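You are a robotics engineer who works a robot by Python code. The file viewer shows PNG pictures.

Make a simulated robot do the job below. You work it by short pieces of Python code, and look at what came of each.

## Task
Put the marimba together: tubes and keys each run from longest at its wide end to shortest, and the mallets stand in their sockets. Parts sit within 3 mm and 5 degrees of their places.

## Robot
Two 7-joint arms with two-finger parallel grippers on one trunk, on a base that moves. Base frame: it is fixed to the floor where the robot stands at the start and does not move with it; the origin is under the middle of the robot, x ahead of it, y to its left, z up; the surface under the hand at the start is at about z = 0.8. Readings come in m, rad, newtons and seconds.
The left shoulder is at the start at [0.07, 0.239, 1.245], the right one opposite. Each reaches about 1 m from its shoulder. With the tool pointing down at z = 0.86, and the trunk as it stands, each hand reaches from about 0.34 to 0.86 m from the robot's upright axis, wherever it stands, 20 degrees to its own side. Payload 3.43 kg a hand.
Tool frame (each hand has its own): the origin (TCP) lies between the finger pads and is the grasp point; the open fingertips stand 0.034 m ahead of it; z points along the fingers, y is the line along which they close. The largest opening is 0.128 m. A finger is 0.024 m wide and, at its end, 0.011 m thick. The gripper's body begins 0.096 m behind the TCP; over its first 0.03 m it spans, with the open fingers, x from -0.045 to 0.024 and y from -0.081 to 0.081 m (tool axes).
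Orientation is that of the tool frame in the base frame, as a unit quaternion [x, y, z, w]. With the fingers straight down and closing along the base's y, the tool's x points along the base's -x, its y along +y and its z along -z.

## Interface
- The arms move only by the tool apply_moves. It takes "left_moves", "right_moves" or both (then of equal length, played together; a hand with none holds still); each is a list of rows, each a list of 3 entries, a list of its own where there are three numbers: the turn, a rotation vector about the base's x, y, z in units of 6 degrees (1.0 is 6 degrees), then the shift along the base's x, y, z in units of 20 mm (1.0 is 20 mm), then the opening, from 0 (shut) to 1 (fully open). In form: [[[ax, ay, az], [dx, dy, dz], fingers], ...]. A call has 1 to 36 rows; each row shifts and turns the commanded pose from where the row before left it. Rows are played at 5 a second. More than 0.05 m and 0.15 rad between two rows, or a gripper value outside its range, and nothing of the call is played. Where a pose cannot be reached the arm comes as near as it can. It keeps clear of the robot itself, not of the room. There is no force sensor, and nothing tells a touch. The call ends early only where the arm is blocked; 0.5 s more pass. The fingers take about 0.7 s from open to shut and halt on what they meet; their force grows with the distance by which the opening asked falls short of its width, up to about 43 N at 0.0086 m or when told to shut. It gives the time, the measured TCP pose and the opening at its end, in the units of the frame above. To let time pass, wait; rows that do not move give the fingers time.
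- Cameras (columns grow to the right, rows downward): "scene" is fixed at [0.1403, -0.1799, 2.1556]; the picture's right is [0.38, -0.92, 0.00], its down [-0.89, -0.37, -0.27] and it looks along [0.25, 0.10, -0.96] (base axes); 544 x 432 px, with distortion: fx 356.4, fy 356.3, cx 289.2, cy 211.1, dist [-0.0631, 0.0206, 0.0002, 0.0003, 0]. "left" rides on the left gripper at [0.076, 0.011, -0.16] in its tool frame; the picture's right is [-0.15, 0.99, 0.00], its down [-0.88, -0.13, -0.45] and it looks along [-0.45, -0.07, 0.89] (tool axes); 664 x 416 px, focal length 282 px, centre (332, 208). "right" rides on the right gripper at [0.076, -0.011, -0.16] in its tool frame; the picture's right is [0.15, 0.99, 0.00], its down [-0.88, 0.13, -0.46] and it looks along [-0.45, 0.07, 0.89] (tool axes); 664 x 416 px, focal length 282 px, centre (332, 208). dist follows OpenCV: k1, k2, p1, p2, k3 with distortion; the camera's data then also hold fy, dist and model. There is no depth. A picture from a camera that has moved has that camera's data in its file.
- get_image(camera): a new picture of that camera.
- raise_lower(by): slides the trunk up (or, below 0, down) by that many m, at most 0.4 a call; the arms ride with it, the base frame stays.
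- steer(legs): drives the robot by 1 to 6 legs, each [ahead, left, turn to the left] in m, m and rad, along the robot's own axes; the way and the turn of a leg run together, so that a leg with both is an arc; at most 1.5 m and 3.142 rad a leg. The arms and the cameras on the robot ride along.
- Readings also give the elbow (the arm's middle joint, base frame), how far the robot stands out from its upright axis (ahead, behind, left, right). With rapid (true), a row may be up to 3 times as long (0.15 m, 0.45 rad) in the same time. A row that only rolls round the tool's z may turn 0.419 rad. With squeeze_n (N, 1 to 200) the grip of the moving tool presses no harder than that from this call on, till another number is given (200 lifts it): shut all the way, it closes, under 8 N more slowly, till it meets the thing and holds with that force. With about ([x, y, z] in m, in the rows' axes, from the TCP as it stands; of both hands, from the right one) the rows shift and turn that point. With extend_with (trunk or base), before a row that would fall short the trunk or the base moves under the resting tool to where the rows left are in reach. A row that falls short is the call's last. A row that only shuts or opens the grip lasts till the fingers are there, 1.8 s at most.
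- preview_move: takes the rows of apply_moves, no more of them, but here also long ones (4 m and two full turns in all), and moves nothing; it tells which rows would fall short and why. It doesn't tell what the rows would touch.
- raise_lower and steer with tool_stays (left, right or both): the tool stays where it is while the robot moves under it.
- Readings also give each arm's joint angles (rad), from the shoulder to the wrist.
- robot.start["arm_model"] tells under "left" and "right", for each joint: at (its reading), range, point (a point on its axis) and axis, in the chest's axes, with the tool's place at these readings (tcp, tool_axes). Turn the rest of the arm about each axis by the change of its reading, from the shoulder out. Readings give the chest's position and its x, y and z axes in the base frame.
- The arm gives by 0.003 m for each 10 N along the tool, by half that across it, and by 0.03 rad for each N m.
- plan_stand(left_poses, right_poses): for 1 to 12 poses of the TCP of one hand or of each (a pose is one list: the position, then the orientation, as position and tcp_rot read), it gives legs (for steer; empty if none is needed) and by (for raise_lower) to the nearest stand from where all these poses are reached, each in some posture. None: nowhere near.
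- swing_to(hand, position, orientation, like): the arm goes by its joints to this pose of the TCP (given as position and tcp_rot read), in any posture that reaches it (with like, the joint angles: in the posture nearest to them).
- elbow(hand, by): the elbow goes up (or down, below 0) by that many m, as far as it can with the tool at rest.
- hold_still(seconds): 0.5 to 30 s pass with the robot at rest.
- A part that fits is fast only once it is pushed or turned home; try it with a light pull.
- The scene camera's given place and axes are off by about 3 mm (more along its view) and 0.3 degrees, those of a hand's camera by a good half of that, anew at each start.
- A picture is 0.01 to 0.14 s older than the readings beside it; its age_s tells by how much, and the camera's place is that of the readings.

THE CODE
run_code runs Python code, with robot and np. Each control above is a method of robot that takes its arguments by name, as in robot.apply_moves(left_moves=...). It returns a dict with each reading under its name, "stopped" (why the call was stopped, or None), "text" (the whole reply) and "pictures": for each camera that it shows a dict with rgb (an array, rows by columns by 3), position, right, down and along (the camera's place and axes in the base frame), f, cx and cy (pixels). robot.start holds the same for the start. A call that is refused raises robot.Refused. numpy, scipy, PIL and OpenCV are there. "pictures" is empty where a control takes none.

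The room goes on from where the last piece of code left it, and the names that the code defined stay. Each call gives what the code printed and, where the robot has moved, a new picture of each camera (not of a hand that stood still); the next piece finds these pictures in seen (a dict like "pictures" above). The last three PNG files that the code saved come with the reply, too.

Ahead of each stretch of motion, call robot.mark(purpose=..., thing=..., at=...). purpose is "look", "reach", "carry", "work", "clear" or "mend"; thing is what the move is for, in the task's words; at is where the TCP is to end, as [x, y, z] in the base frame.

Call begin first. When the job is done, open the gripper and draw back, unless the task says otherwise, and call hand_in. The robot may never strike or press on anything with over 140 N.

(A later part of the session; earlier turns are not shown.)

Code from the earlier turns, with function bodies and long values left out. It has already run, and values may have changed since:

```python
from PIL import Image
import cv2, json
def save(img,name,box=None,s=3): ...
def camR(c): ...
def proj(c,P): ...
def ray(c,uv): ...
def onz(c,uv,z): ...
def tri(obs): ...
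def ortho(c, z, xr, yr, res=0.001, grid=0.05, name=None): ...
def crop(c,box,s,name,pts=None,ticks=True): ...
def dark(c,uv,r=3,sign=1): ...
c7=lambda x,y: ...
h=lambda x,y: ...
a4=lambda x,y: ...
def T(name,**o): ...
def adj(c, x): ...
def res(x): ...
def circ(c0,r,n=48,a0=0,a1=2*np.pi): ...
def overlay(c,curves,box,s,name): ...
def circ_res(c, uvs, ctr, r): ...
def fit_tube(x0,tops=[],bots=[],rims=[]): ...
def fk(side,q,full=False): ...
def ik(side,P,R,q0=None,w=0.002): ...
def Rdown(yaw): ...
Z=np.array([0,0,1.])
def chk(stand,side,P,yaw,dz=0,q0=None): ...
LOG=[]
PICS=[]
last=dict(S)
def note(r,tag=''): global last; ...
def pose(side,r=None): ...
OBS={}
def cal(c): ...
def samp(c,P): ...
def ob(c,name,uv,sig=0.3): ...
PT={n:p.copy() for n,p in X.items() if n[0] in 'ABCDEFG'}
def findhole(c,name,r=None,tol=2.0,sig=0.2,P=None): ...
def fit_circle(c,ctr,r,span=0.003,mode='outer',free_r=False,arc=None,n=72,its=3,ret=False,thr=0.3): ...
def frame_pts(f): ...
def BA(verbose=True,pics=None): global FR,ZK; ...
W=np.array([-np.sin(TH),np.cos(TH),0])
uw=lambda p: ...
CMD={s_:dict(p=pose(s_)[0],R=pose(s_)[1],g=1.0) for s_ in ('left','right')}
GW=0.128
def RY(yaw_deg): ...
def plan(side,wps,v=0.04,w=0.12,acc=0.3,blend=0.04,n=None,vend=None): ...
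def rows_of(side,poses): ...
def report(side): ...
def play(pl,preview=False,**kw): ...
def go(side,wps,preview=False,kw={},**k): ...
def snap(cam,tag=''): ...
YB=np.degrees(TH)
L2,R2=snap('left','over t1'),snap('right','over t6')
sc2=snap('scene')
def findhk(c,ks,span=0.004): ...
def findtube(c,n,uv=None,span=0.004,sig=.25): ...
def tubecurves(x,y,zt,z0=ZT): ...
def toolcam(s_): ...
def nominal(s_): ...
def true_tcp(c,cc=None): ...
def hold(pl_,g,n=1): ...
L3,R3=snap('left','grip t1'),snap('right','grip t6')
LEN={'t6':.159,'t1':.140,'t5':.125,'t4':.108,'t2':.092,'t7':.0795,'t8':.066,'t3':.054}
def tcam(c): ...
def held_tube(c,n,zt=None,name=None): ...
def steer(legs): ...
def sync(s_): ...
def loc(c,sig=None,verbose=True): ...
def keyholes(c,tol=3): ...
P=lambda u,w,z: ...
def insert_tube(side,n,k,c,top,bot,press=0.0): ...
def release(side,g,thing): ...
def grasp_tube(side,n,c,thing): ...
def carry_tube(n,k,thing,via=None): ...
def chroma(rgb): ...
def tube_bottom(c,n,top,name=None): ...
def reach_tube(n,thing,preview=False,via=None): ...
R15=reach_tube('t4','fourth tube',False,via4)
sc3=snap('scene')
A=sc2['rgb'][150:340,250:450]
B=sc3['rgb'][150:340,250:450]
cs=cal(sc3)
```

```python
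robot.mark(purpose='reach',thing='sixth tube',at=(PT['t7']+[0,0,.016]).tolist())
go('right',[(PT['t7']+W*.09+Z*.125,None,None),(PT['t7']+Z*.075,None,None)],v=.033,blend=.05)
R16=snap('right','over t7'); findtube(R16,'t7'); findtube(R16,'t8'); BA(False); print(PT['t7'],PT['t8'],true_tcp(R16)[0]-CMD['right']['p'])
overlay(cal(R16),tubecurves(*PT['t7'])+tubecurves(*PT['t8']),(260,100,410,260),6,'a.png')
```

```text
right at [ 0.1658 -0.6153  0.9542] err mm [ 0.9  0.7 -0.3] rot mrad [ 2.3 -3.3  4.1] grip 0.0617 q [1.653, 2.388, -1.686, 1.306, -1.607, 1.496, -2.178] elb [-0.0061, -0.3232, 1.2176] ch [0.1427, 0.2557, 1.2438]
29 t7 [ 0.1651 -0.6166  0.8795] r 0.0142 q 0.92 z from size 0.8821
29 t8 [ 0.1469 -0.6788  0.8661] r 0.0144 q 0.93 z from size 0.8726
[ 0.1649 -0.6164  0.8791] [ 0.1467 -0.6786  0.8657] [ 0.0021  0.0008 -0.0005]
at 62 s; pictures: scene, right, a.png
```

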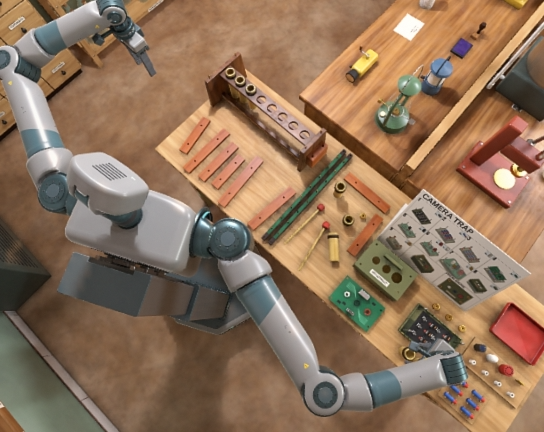

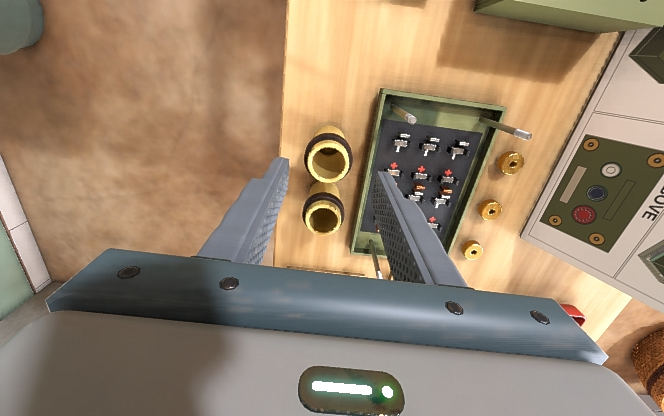

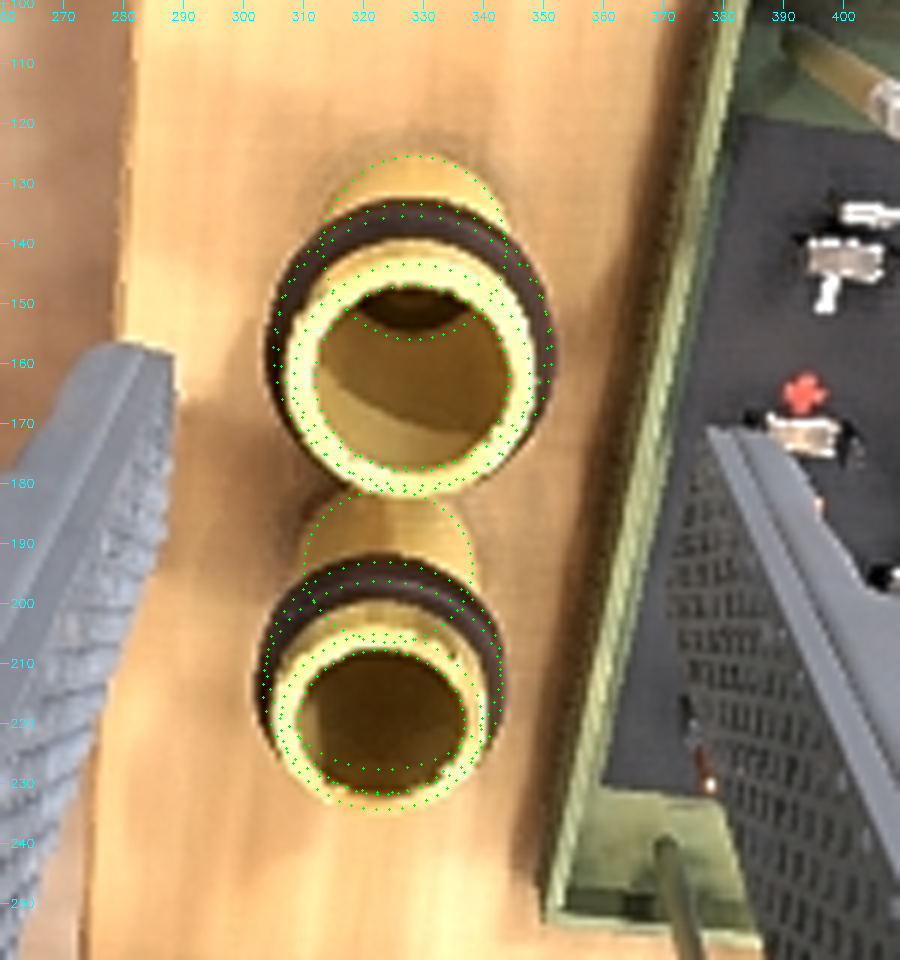

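```python
TOFF={'right':np.array([0,.0006,0]),'left':np.array([0,-.0002,0])}
def grasp_tube(side,n,c):
    p,R=true_tcp(c); p=p+R@TOFF[side]; top=onz(cal(c),OBS[(c['i'],n)][0],PT[n][2])
    g=top+[0,0,.0155]+(CMD[side]['p']-p)*[1,1,.5]
    pl_=plan(side,[(g+[0,0,.02],RY(YB-90),None),(g,None,None)],v=.025)
    play({side:hold(hold(pl_,pl_[-1][2]),.036/GW)})
    c2=snap(side); return c2
PT['t7'][2]=.880; LEN['t7']=.0785; LEN['t8']=.0655
R17=grasp_tube('right','t7',R16); top,bot=held_tube(R17,'t7',.0155,name='a.png')
c_=CMD['right']['p']; L=LEN['t7']+.0155
via=[(c_+[0,0,.09],None,None),([.36,-.42,1.06],None,None),([.58,-.18,1.09],None,None),(P(.70,.27,.995+L),None,None),None]
go('right',via[:-1]+[(PT['h2']+[0,0,L+.012],None,None)],blend=.06,preview=True,v=.036)
```

```text
right at [ 0.1622 -0.6169  0.8939] err mm [-0.1 -0.2 -1.8] rot mrad [ 1.1 -1.6  4.1] grip 0.0419 q [1.756, 2.382, -1.808, 1.258, -1.662, 1.424, -2.204] elb [-0.0028, -0.323, 1.182] ch [0.1424, 0.2562, 1.243]
t7 top [ 0.7657  0.5829 15.5   ] zsize 11.9 q 0.74 col [ 0.6334  0.274  35.5   ] 1.0 bot [-0.1614  1.0598 94.    ] 0.62
34 every row is in reach
at 64 s; pictures: scene, right, a.png
```

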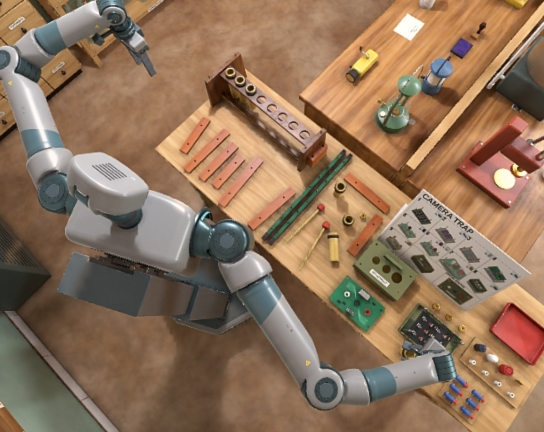

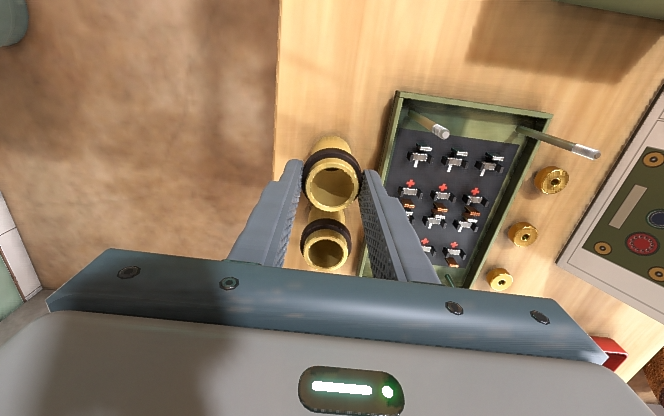

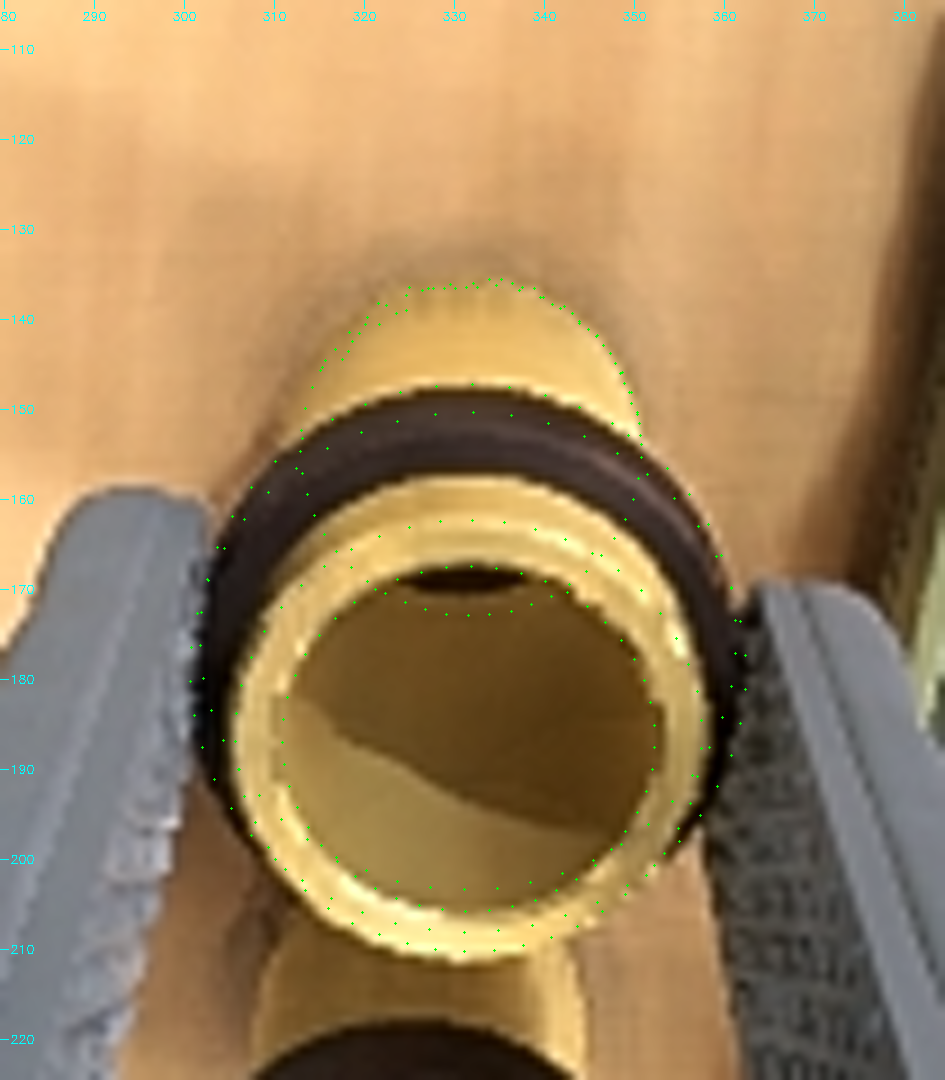

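```python
botg=bot.copy()
robot.mark(purpose='carry',thing='sixth tube',at=(PT['h2']+[0,0,.036]).tolist())
via[0]=(c_+[0,0,.125],None,None)
go('right',via[:-1]+[(PT['h2']+[0,0,L+.012],None,None)],blend=.06,v=.036)
R18=snap('right','hover h2'); print(keyholes(R18)); findhk(R18,[0,3,4]); loc(R18)
top,bot=held_tube(R18,'t7',.0155,name='a.png')
```

```text
right at [0.7882 0.1172 1.054 ] err mm [ 0.3 -0.  -2. ] rot mrad [0.  0.  2.5] grip 0.0419 q [1.504, 0.689, -1.346, 1.733, -1.597, 1.758, -0.066] elb [0.6211, -0.1753, 1.2281] ch [0.1473, 0.2582, 1.2464]
['D0', 'D1', 'E0', 'E1', 'F0', 'F1']
h 0 [-0.9  0.3  0. ] 0.0186 0.88
h 3 [-0.3  0.5  0. ] 0.0189 0.9
h 4 [-0.5  0.2  0. ] 0.0188 0.61
loc [ 0.3 -0.   0.4 -0.6  1.7 -0.7] n 9 rms 0.15 {}
t7 top [ 0.7065  0.4368 15.5   ] zsize 13.2 q 0.89 col [ 0.663   0.3546 35.5   ] 0.95 bot [ 1.6181  0.0757 94.    ] 0.45
at 72 s; pictures: scene, right, a.png
```

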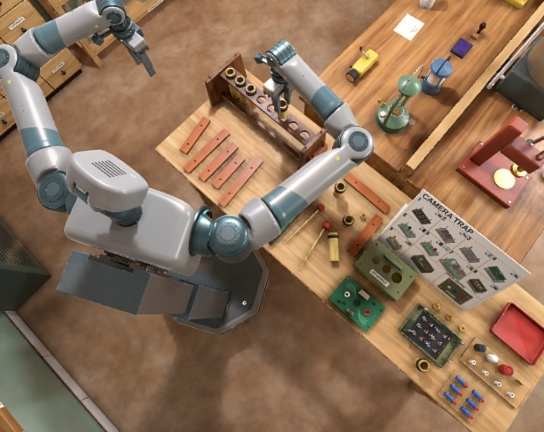

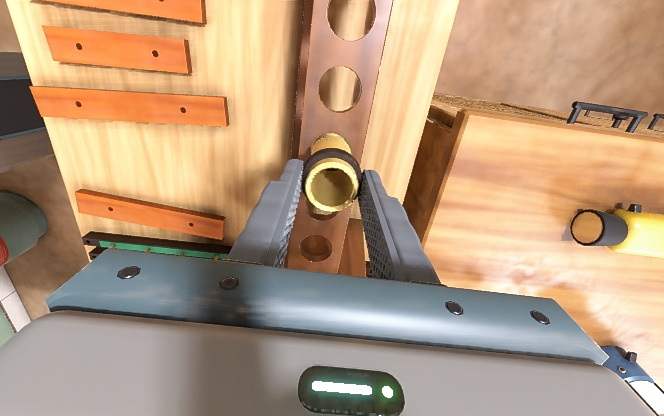

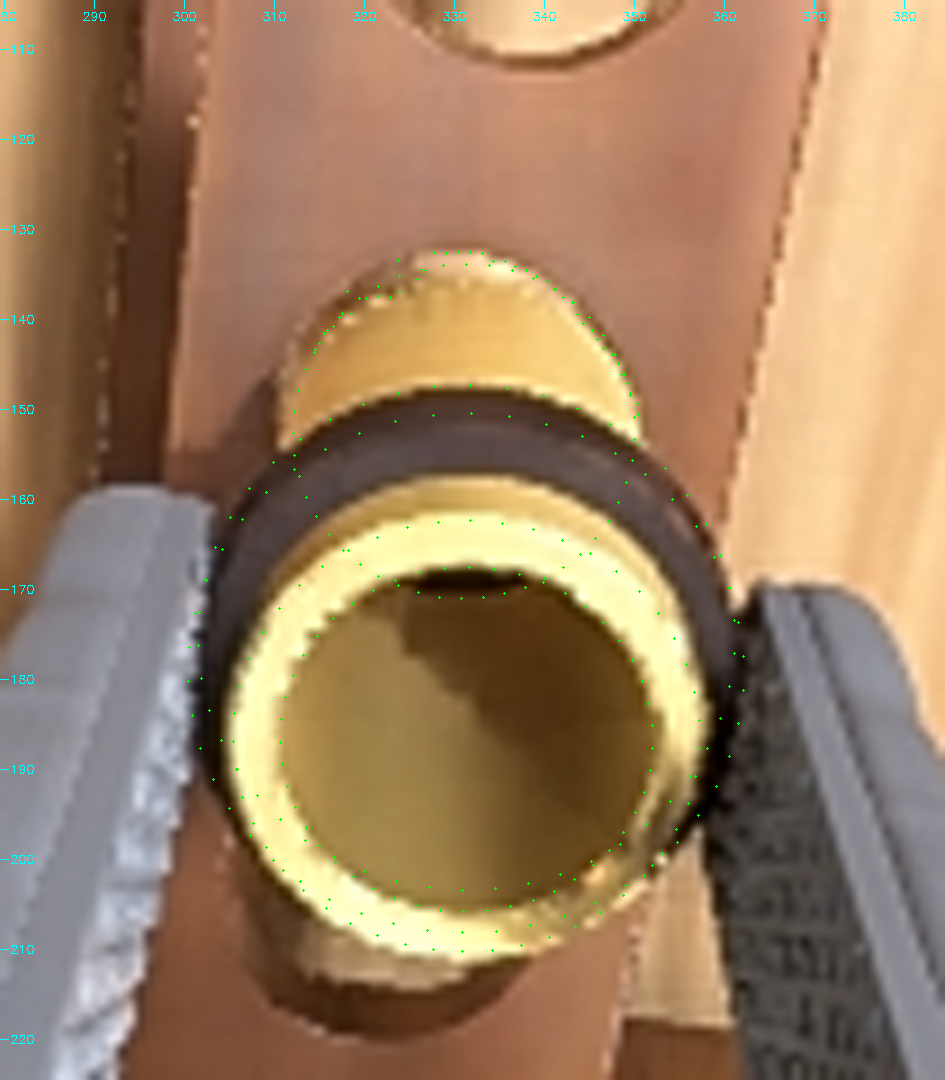

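```python
top,_=held_tube(R18,'t7',.0145); p1=insert_tube('right','t7',2,R18,top,np.array([.0003,.0006,.093]))
```

```text
t7 top [ 1.1263  0.3742 14.5   ] zsize 13.2 q 0.89 col [ 0.9033  0.273  34.5   ] 0.95 bot [ 1.6777  0.072  93.    ] 0.55
eb [ 1.4786  0.588  10.0855] et [ 1.473   1.4766 88.5897]
right at [0.7873 0.1164 1.039 ] err mm [ 0.9 -0.2  0.1] rot mrad [0.  0.  2.5] grip 0.042 q [1.485, 0.695, -1.365, 1.738, -1.614, 1.728, -0.068] elb [0.6205, -0.1761, 1.225] ch [0.1468, 0.2578, 1.2472]
t7 top [ 1.1162  0.4179 14.5   ] zsize 13.5 q 0.86 col [ 0.8867  0.2229 34.5   ] 0.9 bot [ 0.2279  0.1622 93.    ] 0.78
right at [0.7883 0.1158 0.9884] err mm [1.9 0.1 0.5] rot mrad [0.  0.  2.5] grip 0.042 q [1.412, 0.698, -1.391, 1.737, -1.682, 1.663, -0.079] elb [0.6167, -0.1781, 1.198] ch [0.1467, 0.2579, 1.2472]
t7 top [ 1.1398  0.467  14.5   ] zsize 13.1 q 0.82 col [ 0.9145  0.2916 34.5   ] 0.92 bot [-1.3807  0.4948 93.    ] 0.35
at 74 s; pictures: scene, right
```

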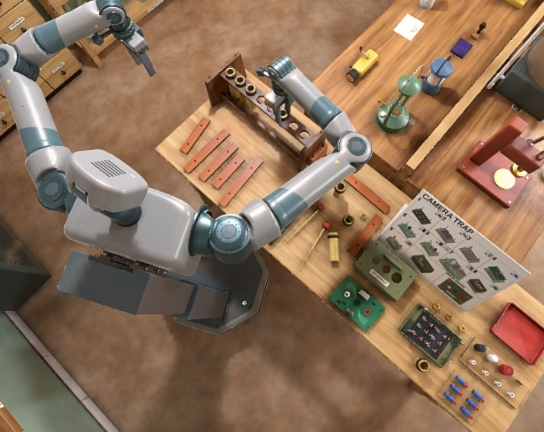

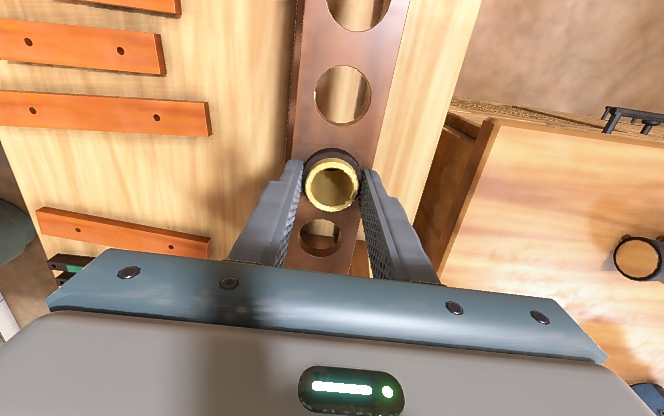

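```python
c=PICS[-1]; print(keyholes(c)); findhk(c,[1,3]); loc(c); dz=true_tcp(c)[0][2]-(PT['h2'][2]+.0205+.0145); print('above seat',dz)
def seat_release(side,dz,g,thing):
    c_=CMD[side]; p=c_['p']-[0,0,max(dz,0)]
    robot.mark(purpose='clear',thing=thing,at=(p+[0,0,.06]).tolist())
    play({side:([(p,c_['R'],c_['g'])]*2 if dz>.0008 else [])+[(p,c_['R'],g/GW)]})
seat_release('right',min(dz,.004),.062,'sixth tube')
held_tube(snap('right'),'t7',.0145)
robot.mark(purpose='reach',thing='seventh tube',at=(PT['t8']+[0,0,.016]).tolist())
c_=CMD['right']['p']
go('right',[(c_+[0,0,.08],None,None),([.58,-.18,1.07],None,None),([.36,-.44,1.05],None,None),(PT['t8']+W*.04+Z*.125,None,None),(PT['t8']+Z*.075,None,None)],blend=.06,v=.036)
R19=snap('right','over t8'); findtube(R19,'t8'); BA(False); print(PT['t8'],true_tcp(R19)[0]-CMD['right']['p'])
overlay(cal(R19),tubecurves(*PT['t8']),(260,100,410,220),6,'a.png')
```

```text
['D0', 'D1', 'E0', 'E1', 'F0', 'F1']
h 1 [-0.  -0.2  0. ] 0.0187 0.79
h 3 [ 0.1 -0.2  0. ] 0.0189 0.86
loc [-0.  -0.  -0.2  0.1  0.3 -1.5] n 8 rms 0.11 {}
above seat 0.0028958090037226603
right at [0.787  0.1167 0.9857] err mm [0.6 1.  0.7] rot mrad [0.  0.  2.5] grip 0.0622 q [1.407, 0.696, -1.393, 1.737, -1.686, 1.66, -0.079] elb [0.6145, -0.1773, 1.1957] ch [0.1466, 0.2579, 1.2472]
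t7 top [ 0.5616  0.3949 14.5   ] zsize 12.6 q 0.92 col [ 0.6059  0.3219 34.5   ] 1.0 bot [ 0.2963  0.7197 93.    ] 0.4
right at [ 0.1489 -0.6778  0.9405] err mm [ 2.2  0.8 -0.2] rot mrad [ 1.1 -1.6  2.5] grip 0.0622 q [1.679, 2.238, -1.754, 0.923, -1.564, 1.452, -2.409] elb [0.0499, -0.3546, 1.217] ch [0.1435, 0.2543, 1.2487]
35 t8 [ 0.1464 -0.6776  0.8657] r 0.0143 q 0.97 z from size 0.8705
[ 0.147  -0.6775  0.8672] [ 0.0032  0.0007 -0.0005]
at 83 s; pictures: scene, right, a.png
```

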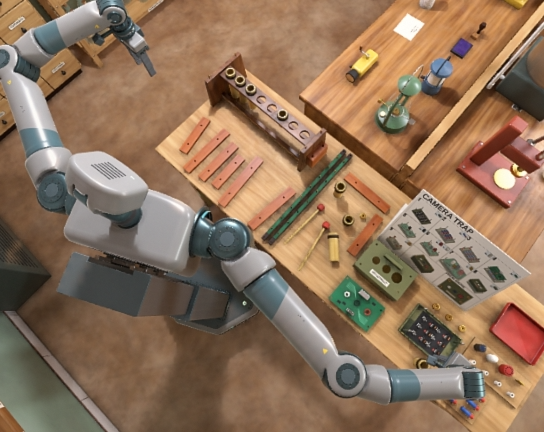

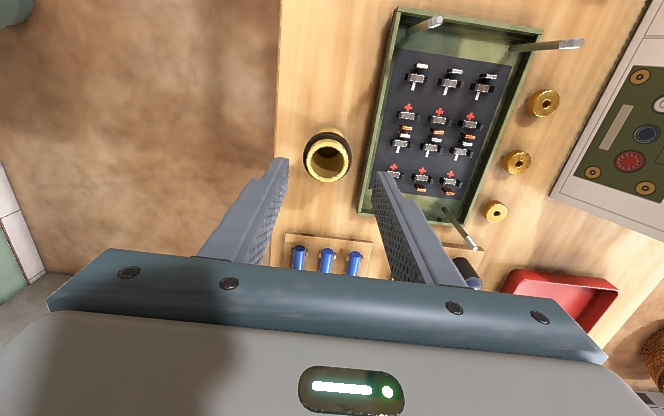

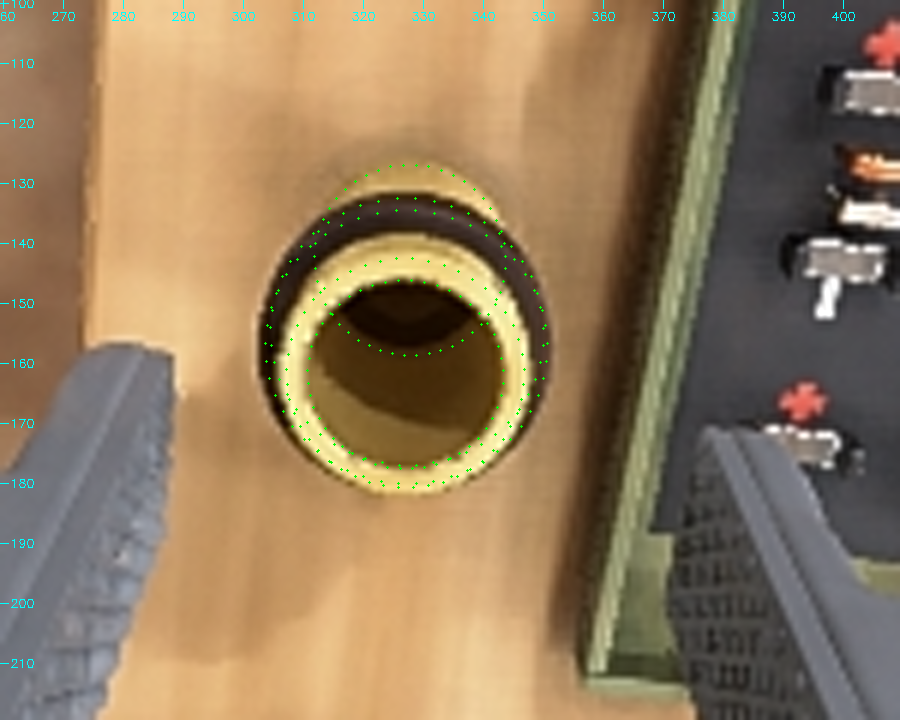

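```python
LEN['t8']=.066
R20=grasp_tube('right','t8',R19); zt=(pose('right')[0][2]+CMD['right']['p'][2])/2-PT['t8'][2]; print('zt',zt)
top,botg=held_tube(R20,'t8',zt,name='b.png')
assert .039<last['right_grip_width']<.044
c_=CMD['right']['p']; L=LEN['t8']+zt
robot.mark(purpose='carry',thing='seventh tube',at=(PT['h1']+[0,0,.036]).tolist())
go('right',[(c_+[0,0,.135],None,None),([.36,-.44,1.06],None,None),([.58,-.18,1.08],None,None),(P(.70,.275,.997+L),None,None),(PT['h1']+[0,0,L+.012],None,None)],blend=.06,v=.038)
R21=snap('right','hover h1'); print(keyholes(R21)); findhk(R21,[3]); loc(R21)
top,bot=held_tube(R21,'t8',zt,name='a.png')
```

```text
right at [ 0.1454 -0.6779  0.8829] err mm [ 2.2  0.1 -0.1] rot mrad [0.5 2.8 2.5] grip 0.0427 q [1.803, 2.229, -1.883, 0.864, -1.599, 1.384, -2.44] elb [0.0574, -0.3555, 1.1826] ch [0.1436, 0.257, 1.2479]
zt 0.015706103131747917
t8 top [ 0.698   0.6508 15.7061] zsize 12.8 q 0.75 col [ 0.5     0.3793 35.7061] 1.0 bot [ 0.4745  0.4191 81.7061] 0.7
right at [0.7709 0.0641 1.0434] err mm [ 2.  -0.4 -0.3] rot mrad [0.  0.  2.5] grip 0.0427 q [1.499, 0.819, -1.374, 1.819, -1.587, 1.721, -0.106] elb [0.5914, -0.2228, 1.2322] ch [0.1469, 0.2574, 1.2479]
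['E0', 'E1', 'F0', 'F1']
h 3 [-1.1 -0.1  0. ] 0.019 0.51
loc [ 0.9 -0.1  0.1 -0.   0.3  0.2] n 4 rms 0.07 {}
t8 top [ 0.6532  0.4842 15.7061] zsize 13.8 q 0.89 col [ 0.5257  0.3871 35.7061] 0.92 bot [ 1.0252  0.1597 81.7061] 0.6
at 92 s; pictures: scene, right, b.png, a.png
```

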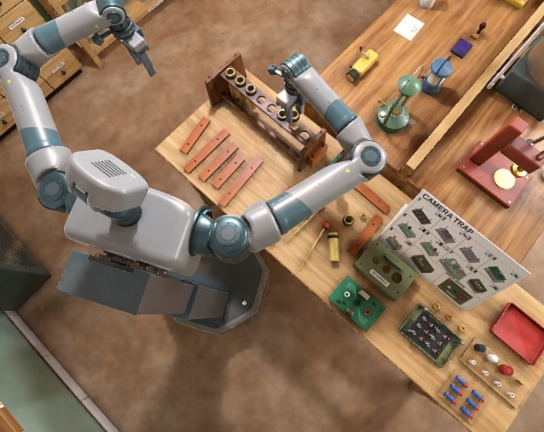

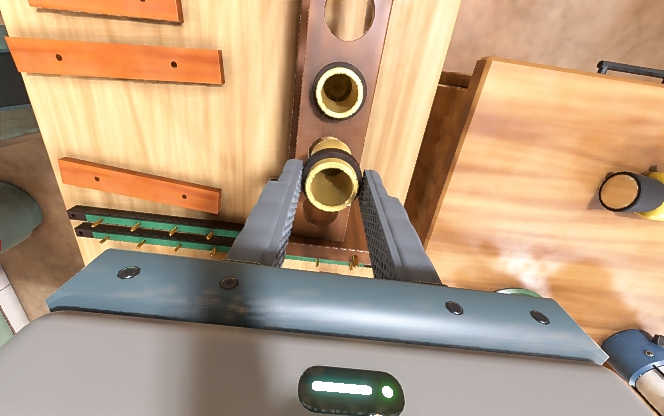

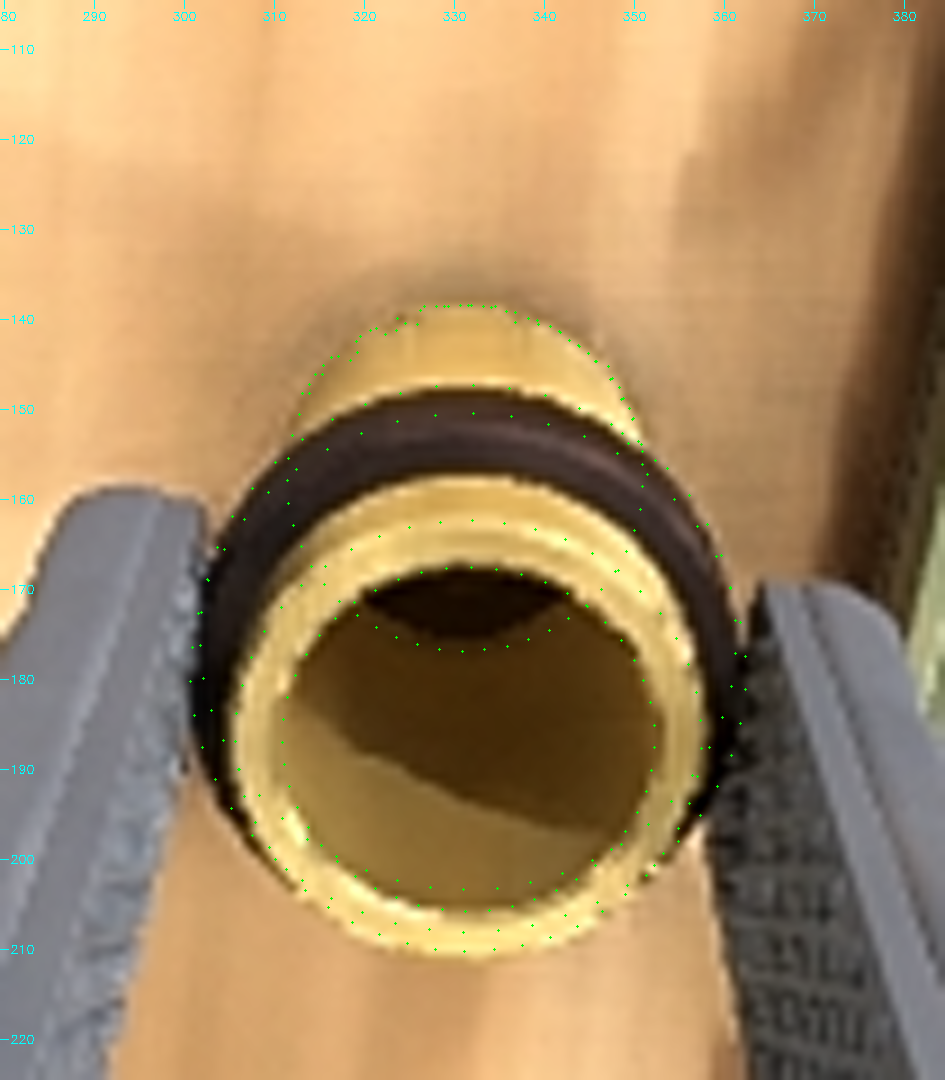

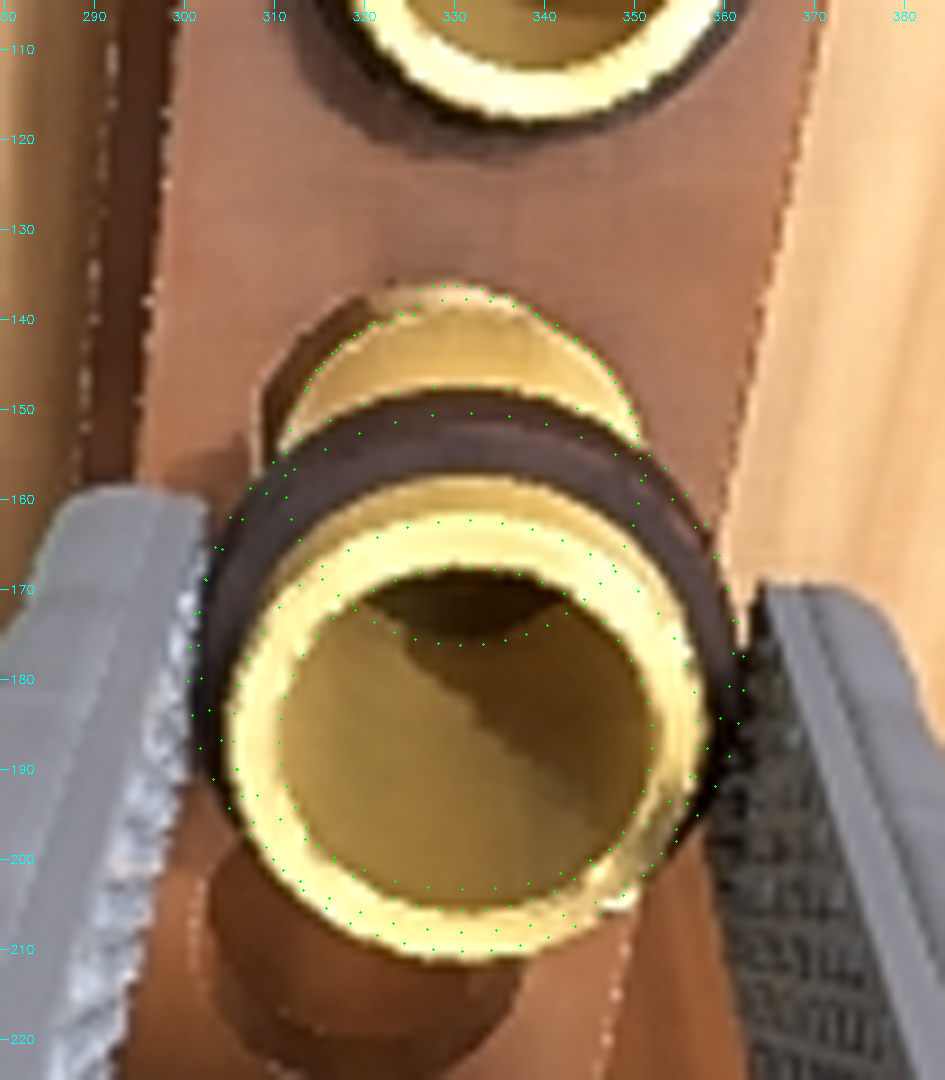

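```python
def front_arc(c,k,arc=(-1.2,1.2)):
    cc=cal(c); a=np.arctan2(W[1],W[0]); H=PT['h%d'%k]
    ctr,_,q=fit_circle(cc,H,.0187,span=.0018,arc=(a+arc[0],a+arc[1]),n=40); print('arc',np.round((ctr-H)*1000,1),q)
    if q>.7 and np.linalg.norm(ctr-H)<.0015: ob(c,'h%d'%k,proj(cc,ctr),.4)
def finish_tube(n,k,zt,thing,hs=()):
    c=PICS[-1]; keyholes(c); findhk(c,hs); loc(c); dz=true_tcp(c)[0][2]-(PT['h%d'%k][2]+.0205+zt); print('above seat',dz)
    assert dz<.005
    seat_release('right',dz if dz>.0015 else 0,.062,thing); held_tube(snap('right'),n,zt)
front_arc(R21,1,(-.8,1.4)); loc(R21)
p1=insert_tube('right','t8',1,R21,top,botg)
assert abs(CMD['right']['p'][2]-p1[2])<1e-6
finish_tube('t8',1,zt,'seventh tube',[0])
R22=reach_tube('t2','fifth tube',via=[(P(.67,.14,1.05),None,None)]); BA(False); print(PT['t2'],true_tcp(R22)[0]-CMD['right']['p'])
```

```text
arc [-0.1 -0.4  0. ] 0.925
loc [ 0.9 -0.3  0.1 -0.2  0.3 -0.1] n 5 rms 0.1 {}
eb [ 3.3963  0.93   11.7569] et [ 3.486   1.0453 77.7578]
right at [0.7685 0.0632 1.0254] err mm [ 3.  -0.3  0.4] rot mrad [0.  0.  2.5] grip 0.0427 q [1.468, 0.827, -1.382, 1.836, -1.613, 1.696, -0.101] elb [0.5868, -0.2248, 1.2231] ch [0.1467, 0.2572, 1.2479]
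t8 top [ 0.6702  0.4768 15.7061] zsize 13.8 q 0.9 col [ 0.5422  0.412  35.7061] 0.92 bot [-0.1589  1.1499 81.7061] 0.82
right at [0.7661 0.0643 0.9866] err mm [0.7 0.9 0.1] rot mrad [-1.6 -1.1  2.5] grip 0.0427 q [1.41, 0.827, -1.401, 1.836, -1.669, 1.646, -0.105] elb [0.5861, -0.2237, 1.2036] ch [0.1467, 0.2572, 1.2479]
t8 top [ 0.6586  0.4719 15.7061] zsize 13.7 q 0.92 col [ 0.5709  0.4073 35.7061] 0.95 bot [ 3.2386  1.7954 81.7061] 0.5
h 0 [ 0.6 -1.5  0. ] 0.0188 0.85
loc [-0.7 -0.9 -0.4  0.5 -0.5 -0.2] n 5 rms 0.08 {}
above seat 0.0005649078256010354
right at [0.7664 0.065  0.9856] err mm [ 1.   1.6 -0.9] rot mrad [-1.6 -1.1  2.5] grip 0.0616 q [1.408, 0.827, -1.403, 1.834, -1.669, 1.644, -0.106] elb [0.5861, -0.2237, 1.2036] ch [0.1467, 0.2572, 1.2479]
t8 top [ 0.2928  0.2237 15.7061] zsize 12.9 q 0.97 col [ 0.4529  0.2457 35.7061] 0.98 bot [-2.0696  1.2018 81.7061] 0.42
right at [ 0.6344 -0.1853  0.9637] err mm [ 2.7  0.6 -0.1] rot mrad [0.  0.  2.5] grip 0.0616 q [1.25, 1.491, -1.367, 2.096, -1.655, 1.482, -0.494] elb [0.3604, -0.3857, 1.234] ch [0.1469, 0.2558, 1.2484]
41 t2 [ 0.6319 -0.1852  0.8938] r 0.0141 q 0.96 z from size 0.8951
['G1']
[ 0.6318 -0.1859  0.8938] [ 0.0033  0.0004 -0.0006]
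at 99 s; pictures: scene, right
```

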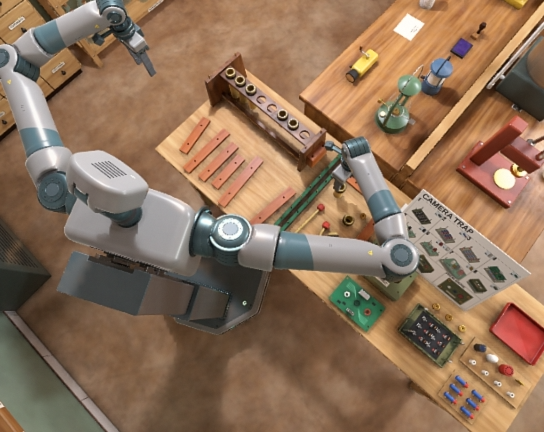

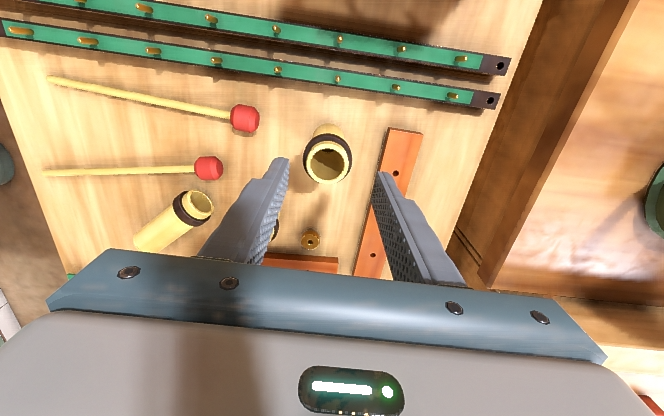

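```python
CMD['right']['p']=CMD['right']['p']+[.0023,.0005,0]
R23=grasp_tube('right','t2',R22); zt=(pose('right')[0][2]+CMD['right']['p'][2])/2-PT['t2'][2]; print('zt',zt)
top,botg=held_tube(R23,'t2',zt,name='b.png')
assert .039<last['right_grip_width']<.044
c_=CMD['right']['p']; L=LEN['t2']+zt
robot.mark(purpose='carry',thing='fifth tube',at=(PT['h3']+[0,0,.036]).tolist())
go('right',[(c_+[0,0,.10],None,None),(P(.68,.15,1.0+L),None,None),(PT['h3']-W*.015+[0,0,L+.045],None,None),(PT['h3']+[0,0,L+.012],None,None)],blend=.05,v=.036)
R24=snap('right','hover h3'); print(keyholes(R24)); findhk(R24,[4,0]); loc(R24); front_arc(R24,3); loc(R24)
top,bot=held_tube(R24,'t2',zt,name='a.png')
```

```text
right at [ 0.6306 -0.1845  0.9088] err mm [ 0.3  1.1 -0.8] rot mrad [0.  0.  2.5] grip 0.0426 q [1.152, 1.471, -1.417, 2.075, -1.738, 1.36, -0.482] elb [0.3623, -0.3846, 1.2209] ch [0.147, 0.2559, 1.2484]
zt 0.015378468301842085
t2 top [-0.5894  0.5937 15.3785] zsize 13.1 q 0.93 col [-0.7721  0.3405 35.3785] 1.0 bot [ -0.695   -0.2285 107.3785] 0.92
right at [0.8077 0.1712 1.0705] err mm [0.8 1.3 1. ] rot mrad [-1.1  1.6  2.5] grip 0.0426 q [1.576, 0.562, -1.407, 1.609, -1.562, 1.737, -0.052] elb [0.6416, -0.1258, 1.251] ch [0.1477, 0.2569, 1.2457]
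['C0', 'C1', 'D0', 'D1', 'E0', 'E1', 'F0', 'F1']
h 4 [-0.  -0.6  0. ] 0.0189 0.83
h 0 [-1.9 -3.5  0. ] 0.0212 0.62
loc [ 0.4 -1.1  0.9  0.4 -0.4 -0.2] n 10 rms 0.32 {'h0': [0.6, -1.2]}
arc [-0.1 -0.1  0. ] 0.875
loc [ 0.4 -1.1  0.9  0.4 -0.4 -0.3] n 11 rms 0.3 {'h0': [0.6, -1.2]}
t2 top [-0.6391  0.5686 15.3785] zsize 13.6 q 0.88 col [-0.7084  0.3116 35.3785] 0.98 bot [ -0.2584   0.066  107.3785] 0.75
at 106 s; pictures: scene, right, b.png, a.png
```

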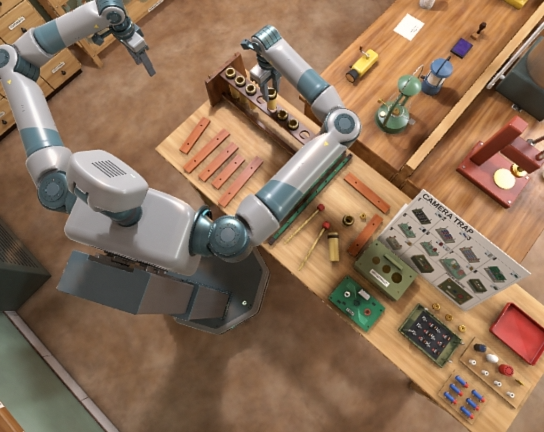

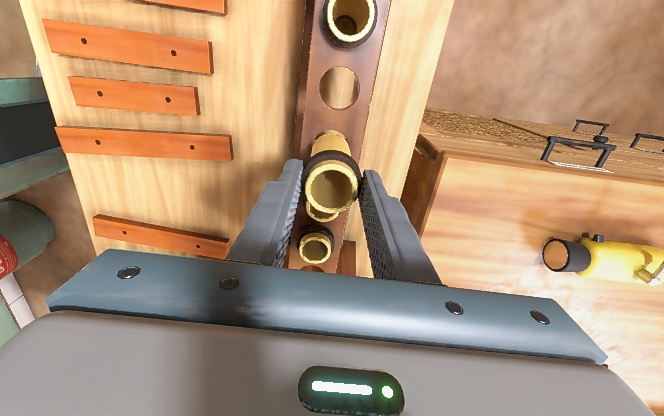

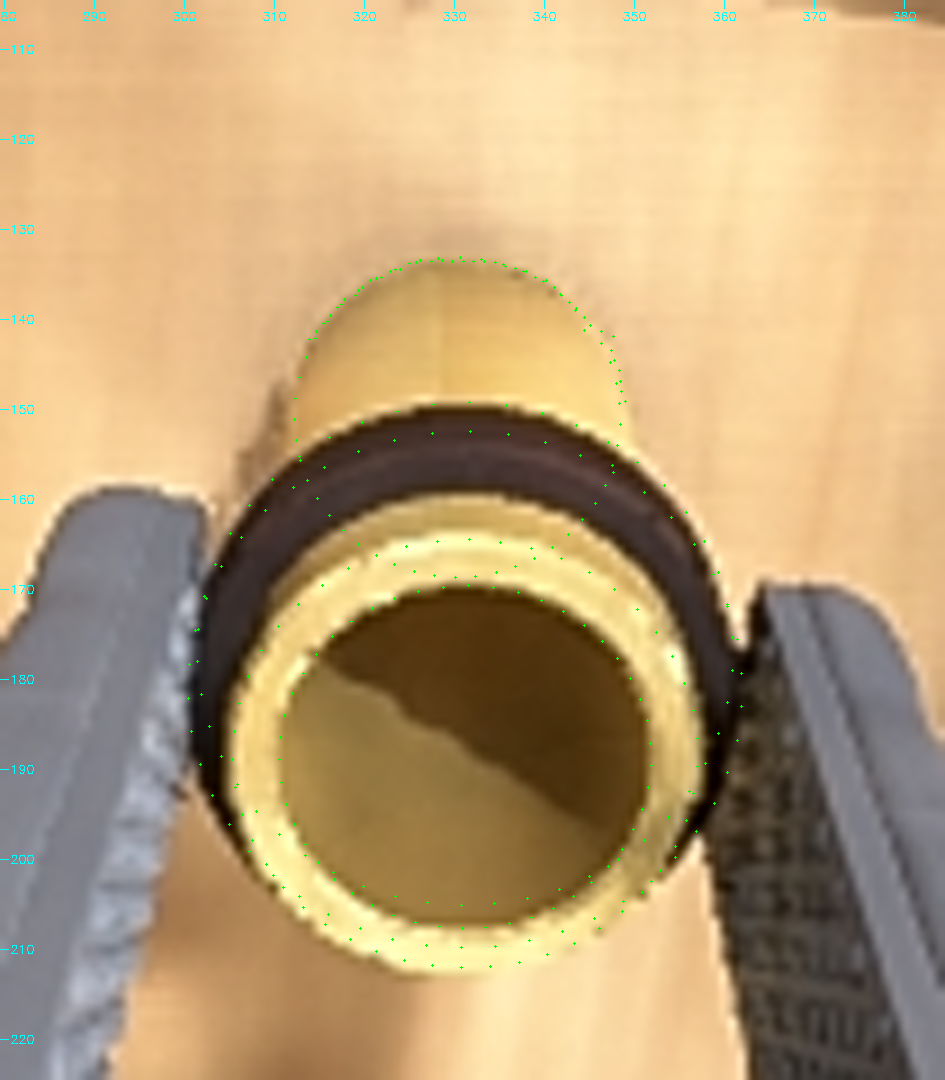

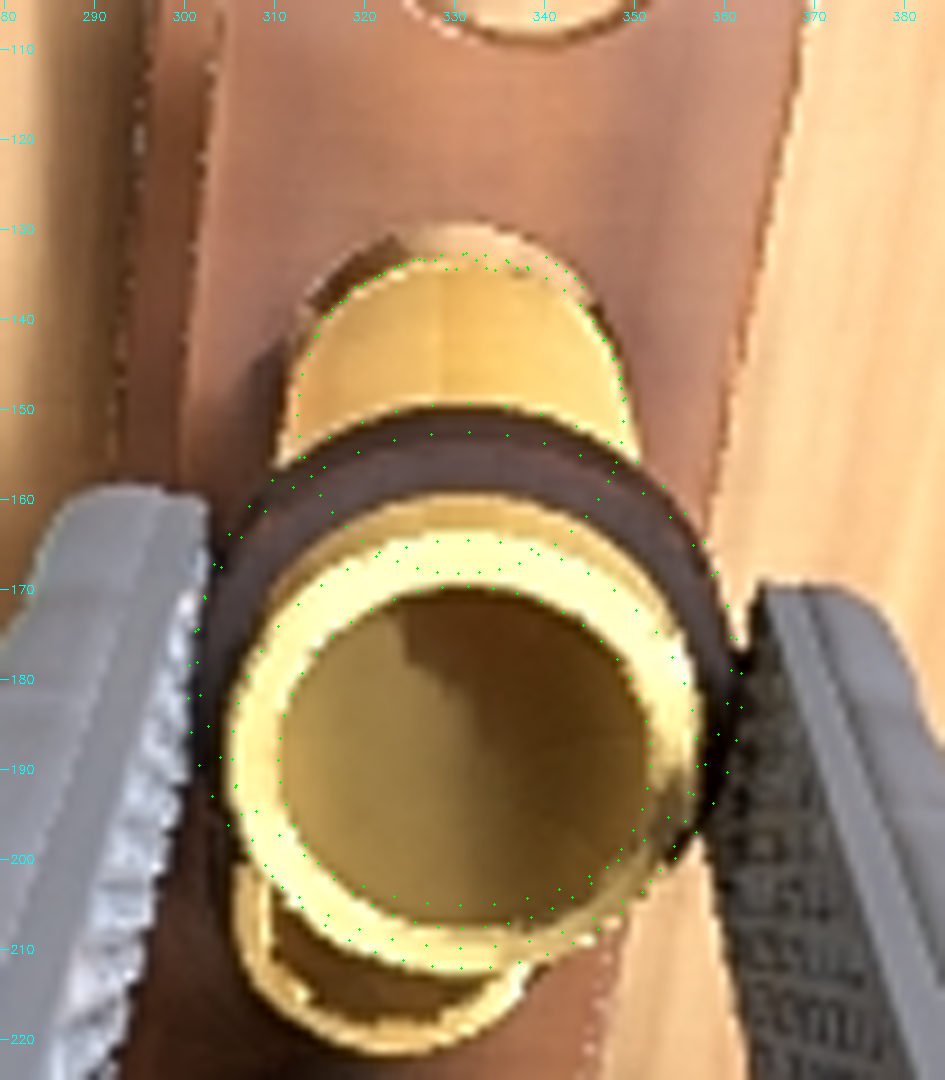

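```python
OBS.pop((R24['i'],'h0')); loc(R24)
p1=insert_tube('right','t2',3,R24,top,botg)
assert abs(CMD['right']['p'][2]-p1[2])<1e-6
finish_tube('t2',3,zt,'fifth tube',[4])
CMD['right']['g']=.062/GW
robot.mark(purpose='reach',thing='shortest tube',at=(PT['t3']+[0,0,.016]).tolist())
c_=CMD['right']['p']
go('right',[(c_+[0,0,.07],None,None),(P(.64,.12,1.05),None,None),(PT['t3']+W*.02+Z*.125,None,None),(PT['t3']+Z*.075,None,.057/GW)],blend=.05,v=.034)
R25=snap('right','over t3'); findtube(R25,'t3'); print(keyholes(R25)); BA(False); print(PT['t3'],true_tcp(R25)[0]-CMD['right']['p'])
```

```text
loc [ 0.1 -0.9  0.5  0.3  0.2  0.5] n 10 rms 0.12 {}
eb [ 0.4796  0.0378 12.4672] et [  1.4441  -0.098  104.4689]
right at [0.8035 0.1711 1.0505] err mm [-2.9  1.3  0.5] rot mrad [-3.3 -2.3  2.5] grip 0.0426 q [1.548, 0.569, -1.417, 1.627, -1.588, 1.712, -0.045] elb [0.6437, -0.126, 1.2414] ch [0.1478, 0.2569, 1.2457]
t2 top [-0.6271  0.6496 15.3785] zsize 13.2 q 0.82 col [-0.7162  0.3419 35.3785] 0.92 bot [ -0.8129   0.4966 107.3785] 0.62
right at [0.805  0.1695 0.9875] err mm [-0.5 -0.4  2. ] rot mrad [-2.1 -3.9  2.5] grip 0.0426 q [1.459, 0.574, -1.452, 1.635, -1.67, 1.632, -0.047] elb [0.642, -0.13, 1.2084] ch [0.1475, 0.2566, 1.2458]
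t2 top [-0.637   0.598  15.3785] zsize 13.3 q 0.88 col [-0.6718  0.3847 35.3785] 0.95 bot [ -0.3526   1.157  107.3785] 0.35
h 4 [ 0.8 -0.7  0. ] 0.0189 0.74
loc [-0.8 -0.4 -0.2  0.2 -0.4  0.4] n 7 rms 0.11 {}
above seat 0.0008580950539950338
right at [0.8031 0.1708 0.9842] err mm [-2.4  0.9 -1.3] rot mrad [-3.8 -5.1  2.5] grip 0.0617 q [1.456, 0.574, -1.456, 1.639, -1.674, 1.628, -0.044] elb [0.6384, -0.1294, 1.2036] ch [0.1478, 0.257, 1.2456]
t2 top [-2.3924  2.1995 15.3785] zsize 11.9 q 0.93 col [-1.9112  1.9851 35.3785] 1.0 bot [ -3.2316  -1.4479 107.3785] 0.38
right at [ 0.5338 -0.2613  0.9296] err mm [-1.2 -0.4 -1. ] rot mrad [0.5 2.8 2.5] grip 0.0575 q [1.295, 1.782, -1.597, 2.189, -1.698, 1.297, -0.677] elb [0.2406, -0.4026, 1.2644] ch [0.1451, 0.2561, 1.2477]
47 t3 [ 0.5343 -0.2607  0.8556] r 0.0142 q 0.88 z from size 0.8584
['G0', 'G1']
[ 0.5349 -0.2608  0.8557] [-0.0004 -0.0003 -0.001 ]
at 115 s; pictures: scene, right
```

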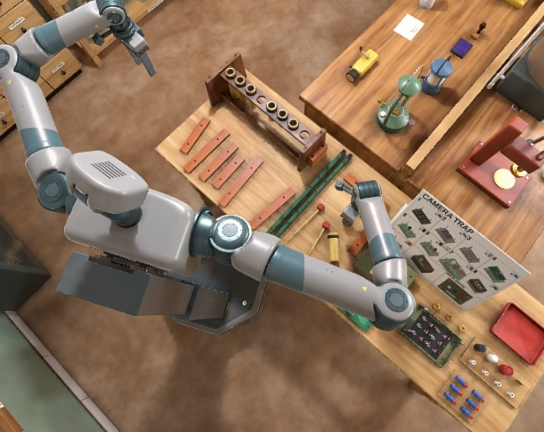

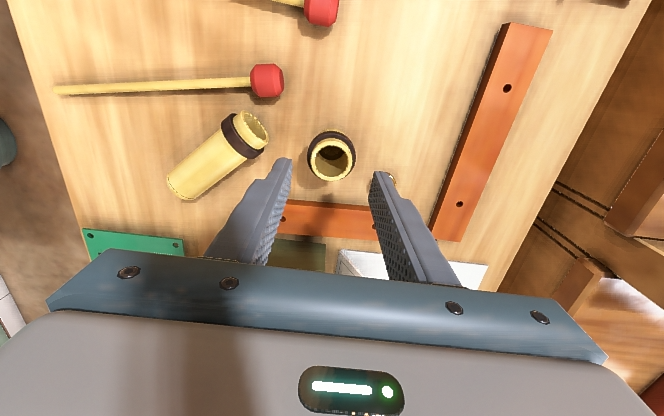

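```python
R26=grasp_tube('right','t3',R25); zt=(pose('right')[0][2]+CMD['right']['p'][2])/2-PT['t3'][2]; print('zt',zt)
top,botg=held_tube(R26,'t3',zt,name='b.png')
assert .039<last['right_grip_width']<.044
c_=CMD['right']['p']; L=LEN['t3']+zt
robot.mark(purpose='carry',thing='shortest tube',at=(PT['h0']+[0,0,.036]).tolist())
go('right',[(c_+[0,0,.10],None,None),(P(.68,.14,1.0+L),None,None),(PT['h0']+[0,0,L+.048],None,None),(PT['h0']+[0,0,L+.012],None,None)],blend=.04,v=.036)
R27=snap('right','hover h0'); print(keyholes(R27)); loc(R27); front_arc(R27,0); loc(R27)
top,bot=held_tube(R27,'t3',zt,name='a.png')
```

```text
right at [ 0.5336 -0.2597  0.871 ] err mm [-1.1  0.6 -0.6] rot mrad [-2.6 -6.7  2.5] grip 0.0428 q [1.206, 1.73, -1.693, 2.15, -1.808, 1.134, -0.628] elb [0.2602, -0.4009, 1.2562] ch [0.1452, 0.2562, 1.2477]
zt 0.015662490190438083
t3 top [-0.9694  0.4354 15.6625] zsize 13.8 q 0.92 col [-1.1735  0.3696 35.6625] 1.0 bot [-5.538   2.1961 69.6625] 0.6
right at [0.7512 0.0127 1.0326] err mm [1.4 1.  0.8] rot mrad [-2.1 -3.9  2.5] grip 0.0428 q [1.484, 0.949, -1.389, 1.899, -1.59, 1.691, -0.157] elb [0.5528, -0.2641, 1.2323] ch [0.1461, 0.2571, 1.2481]
['E0', 'F0', 'F1']
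loc [ 0.9  0.1 -0.2  0.3  1.  -0.6] n 3 rms 0.12 {}
arc [-0.1  0.1  0. ] 0.95
loc [ 0.9  0.2 -0.2  0.3  0.9 -0.6] n 4 rms 0.1 {}
t3 top [-0.9001  0.4134 15.6625] zsize 14.1 q 0.93 col [-1.1499  0.3193 35.6625] 0.95 bot [-1.1274  0.4876 69.6625] 0.75
at 122 s; pictures: scene, right, b.png, a.png
```

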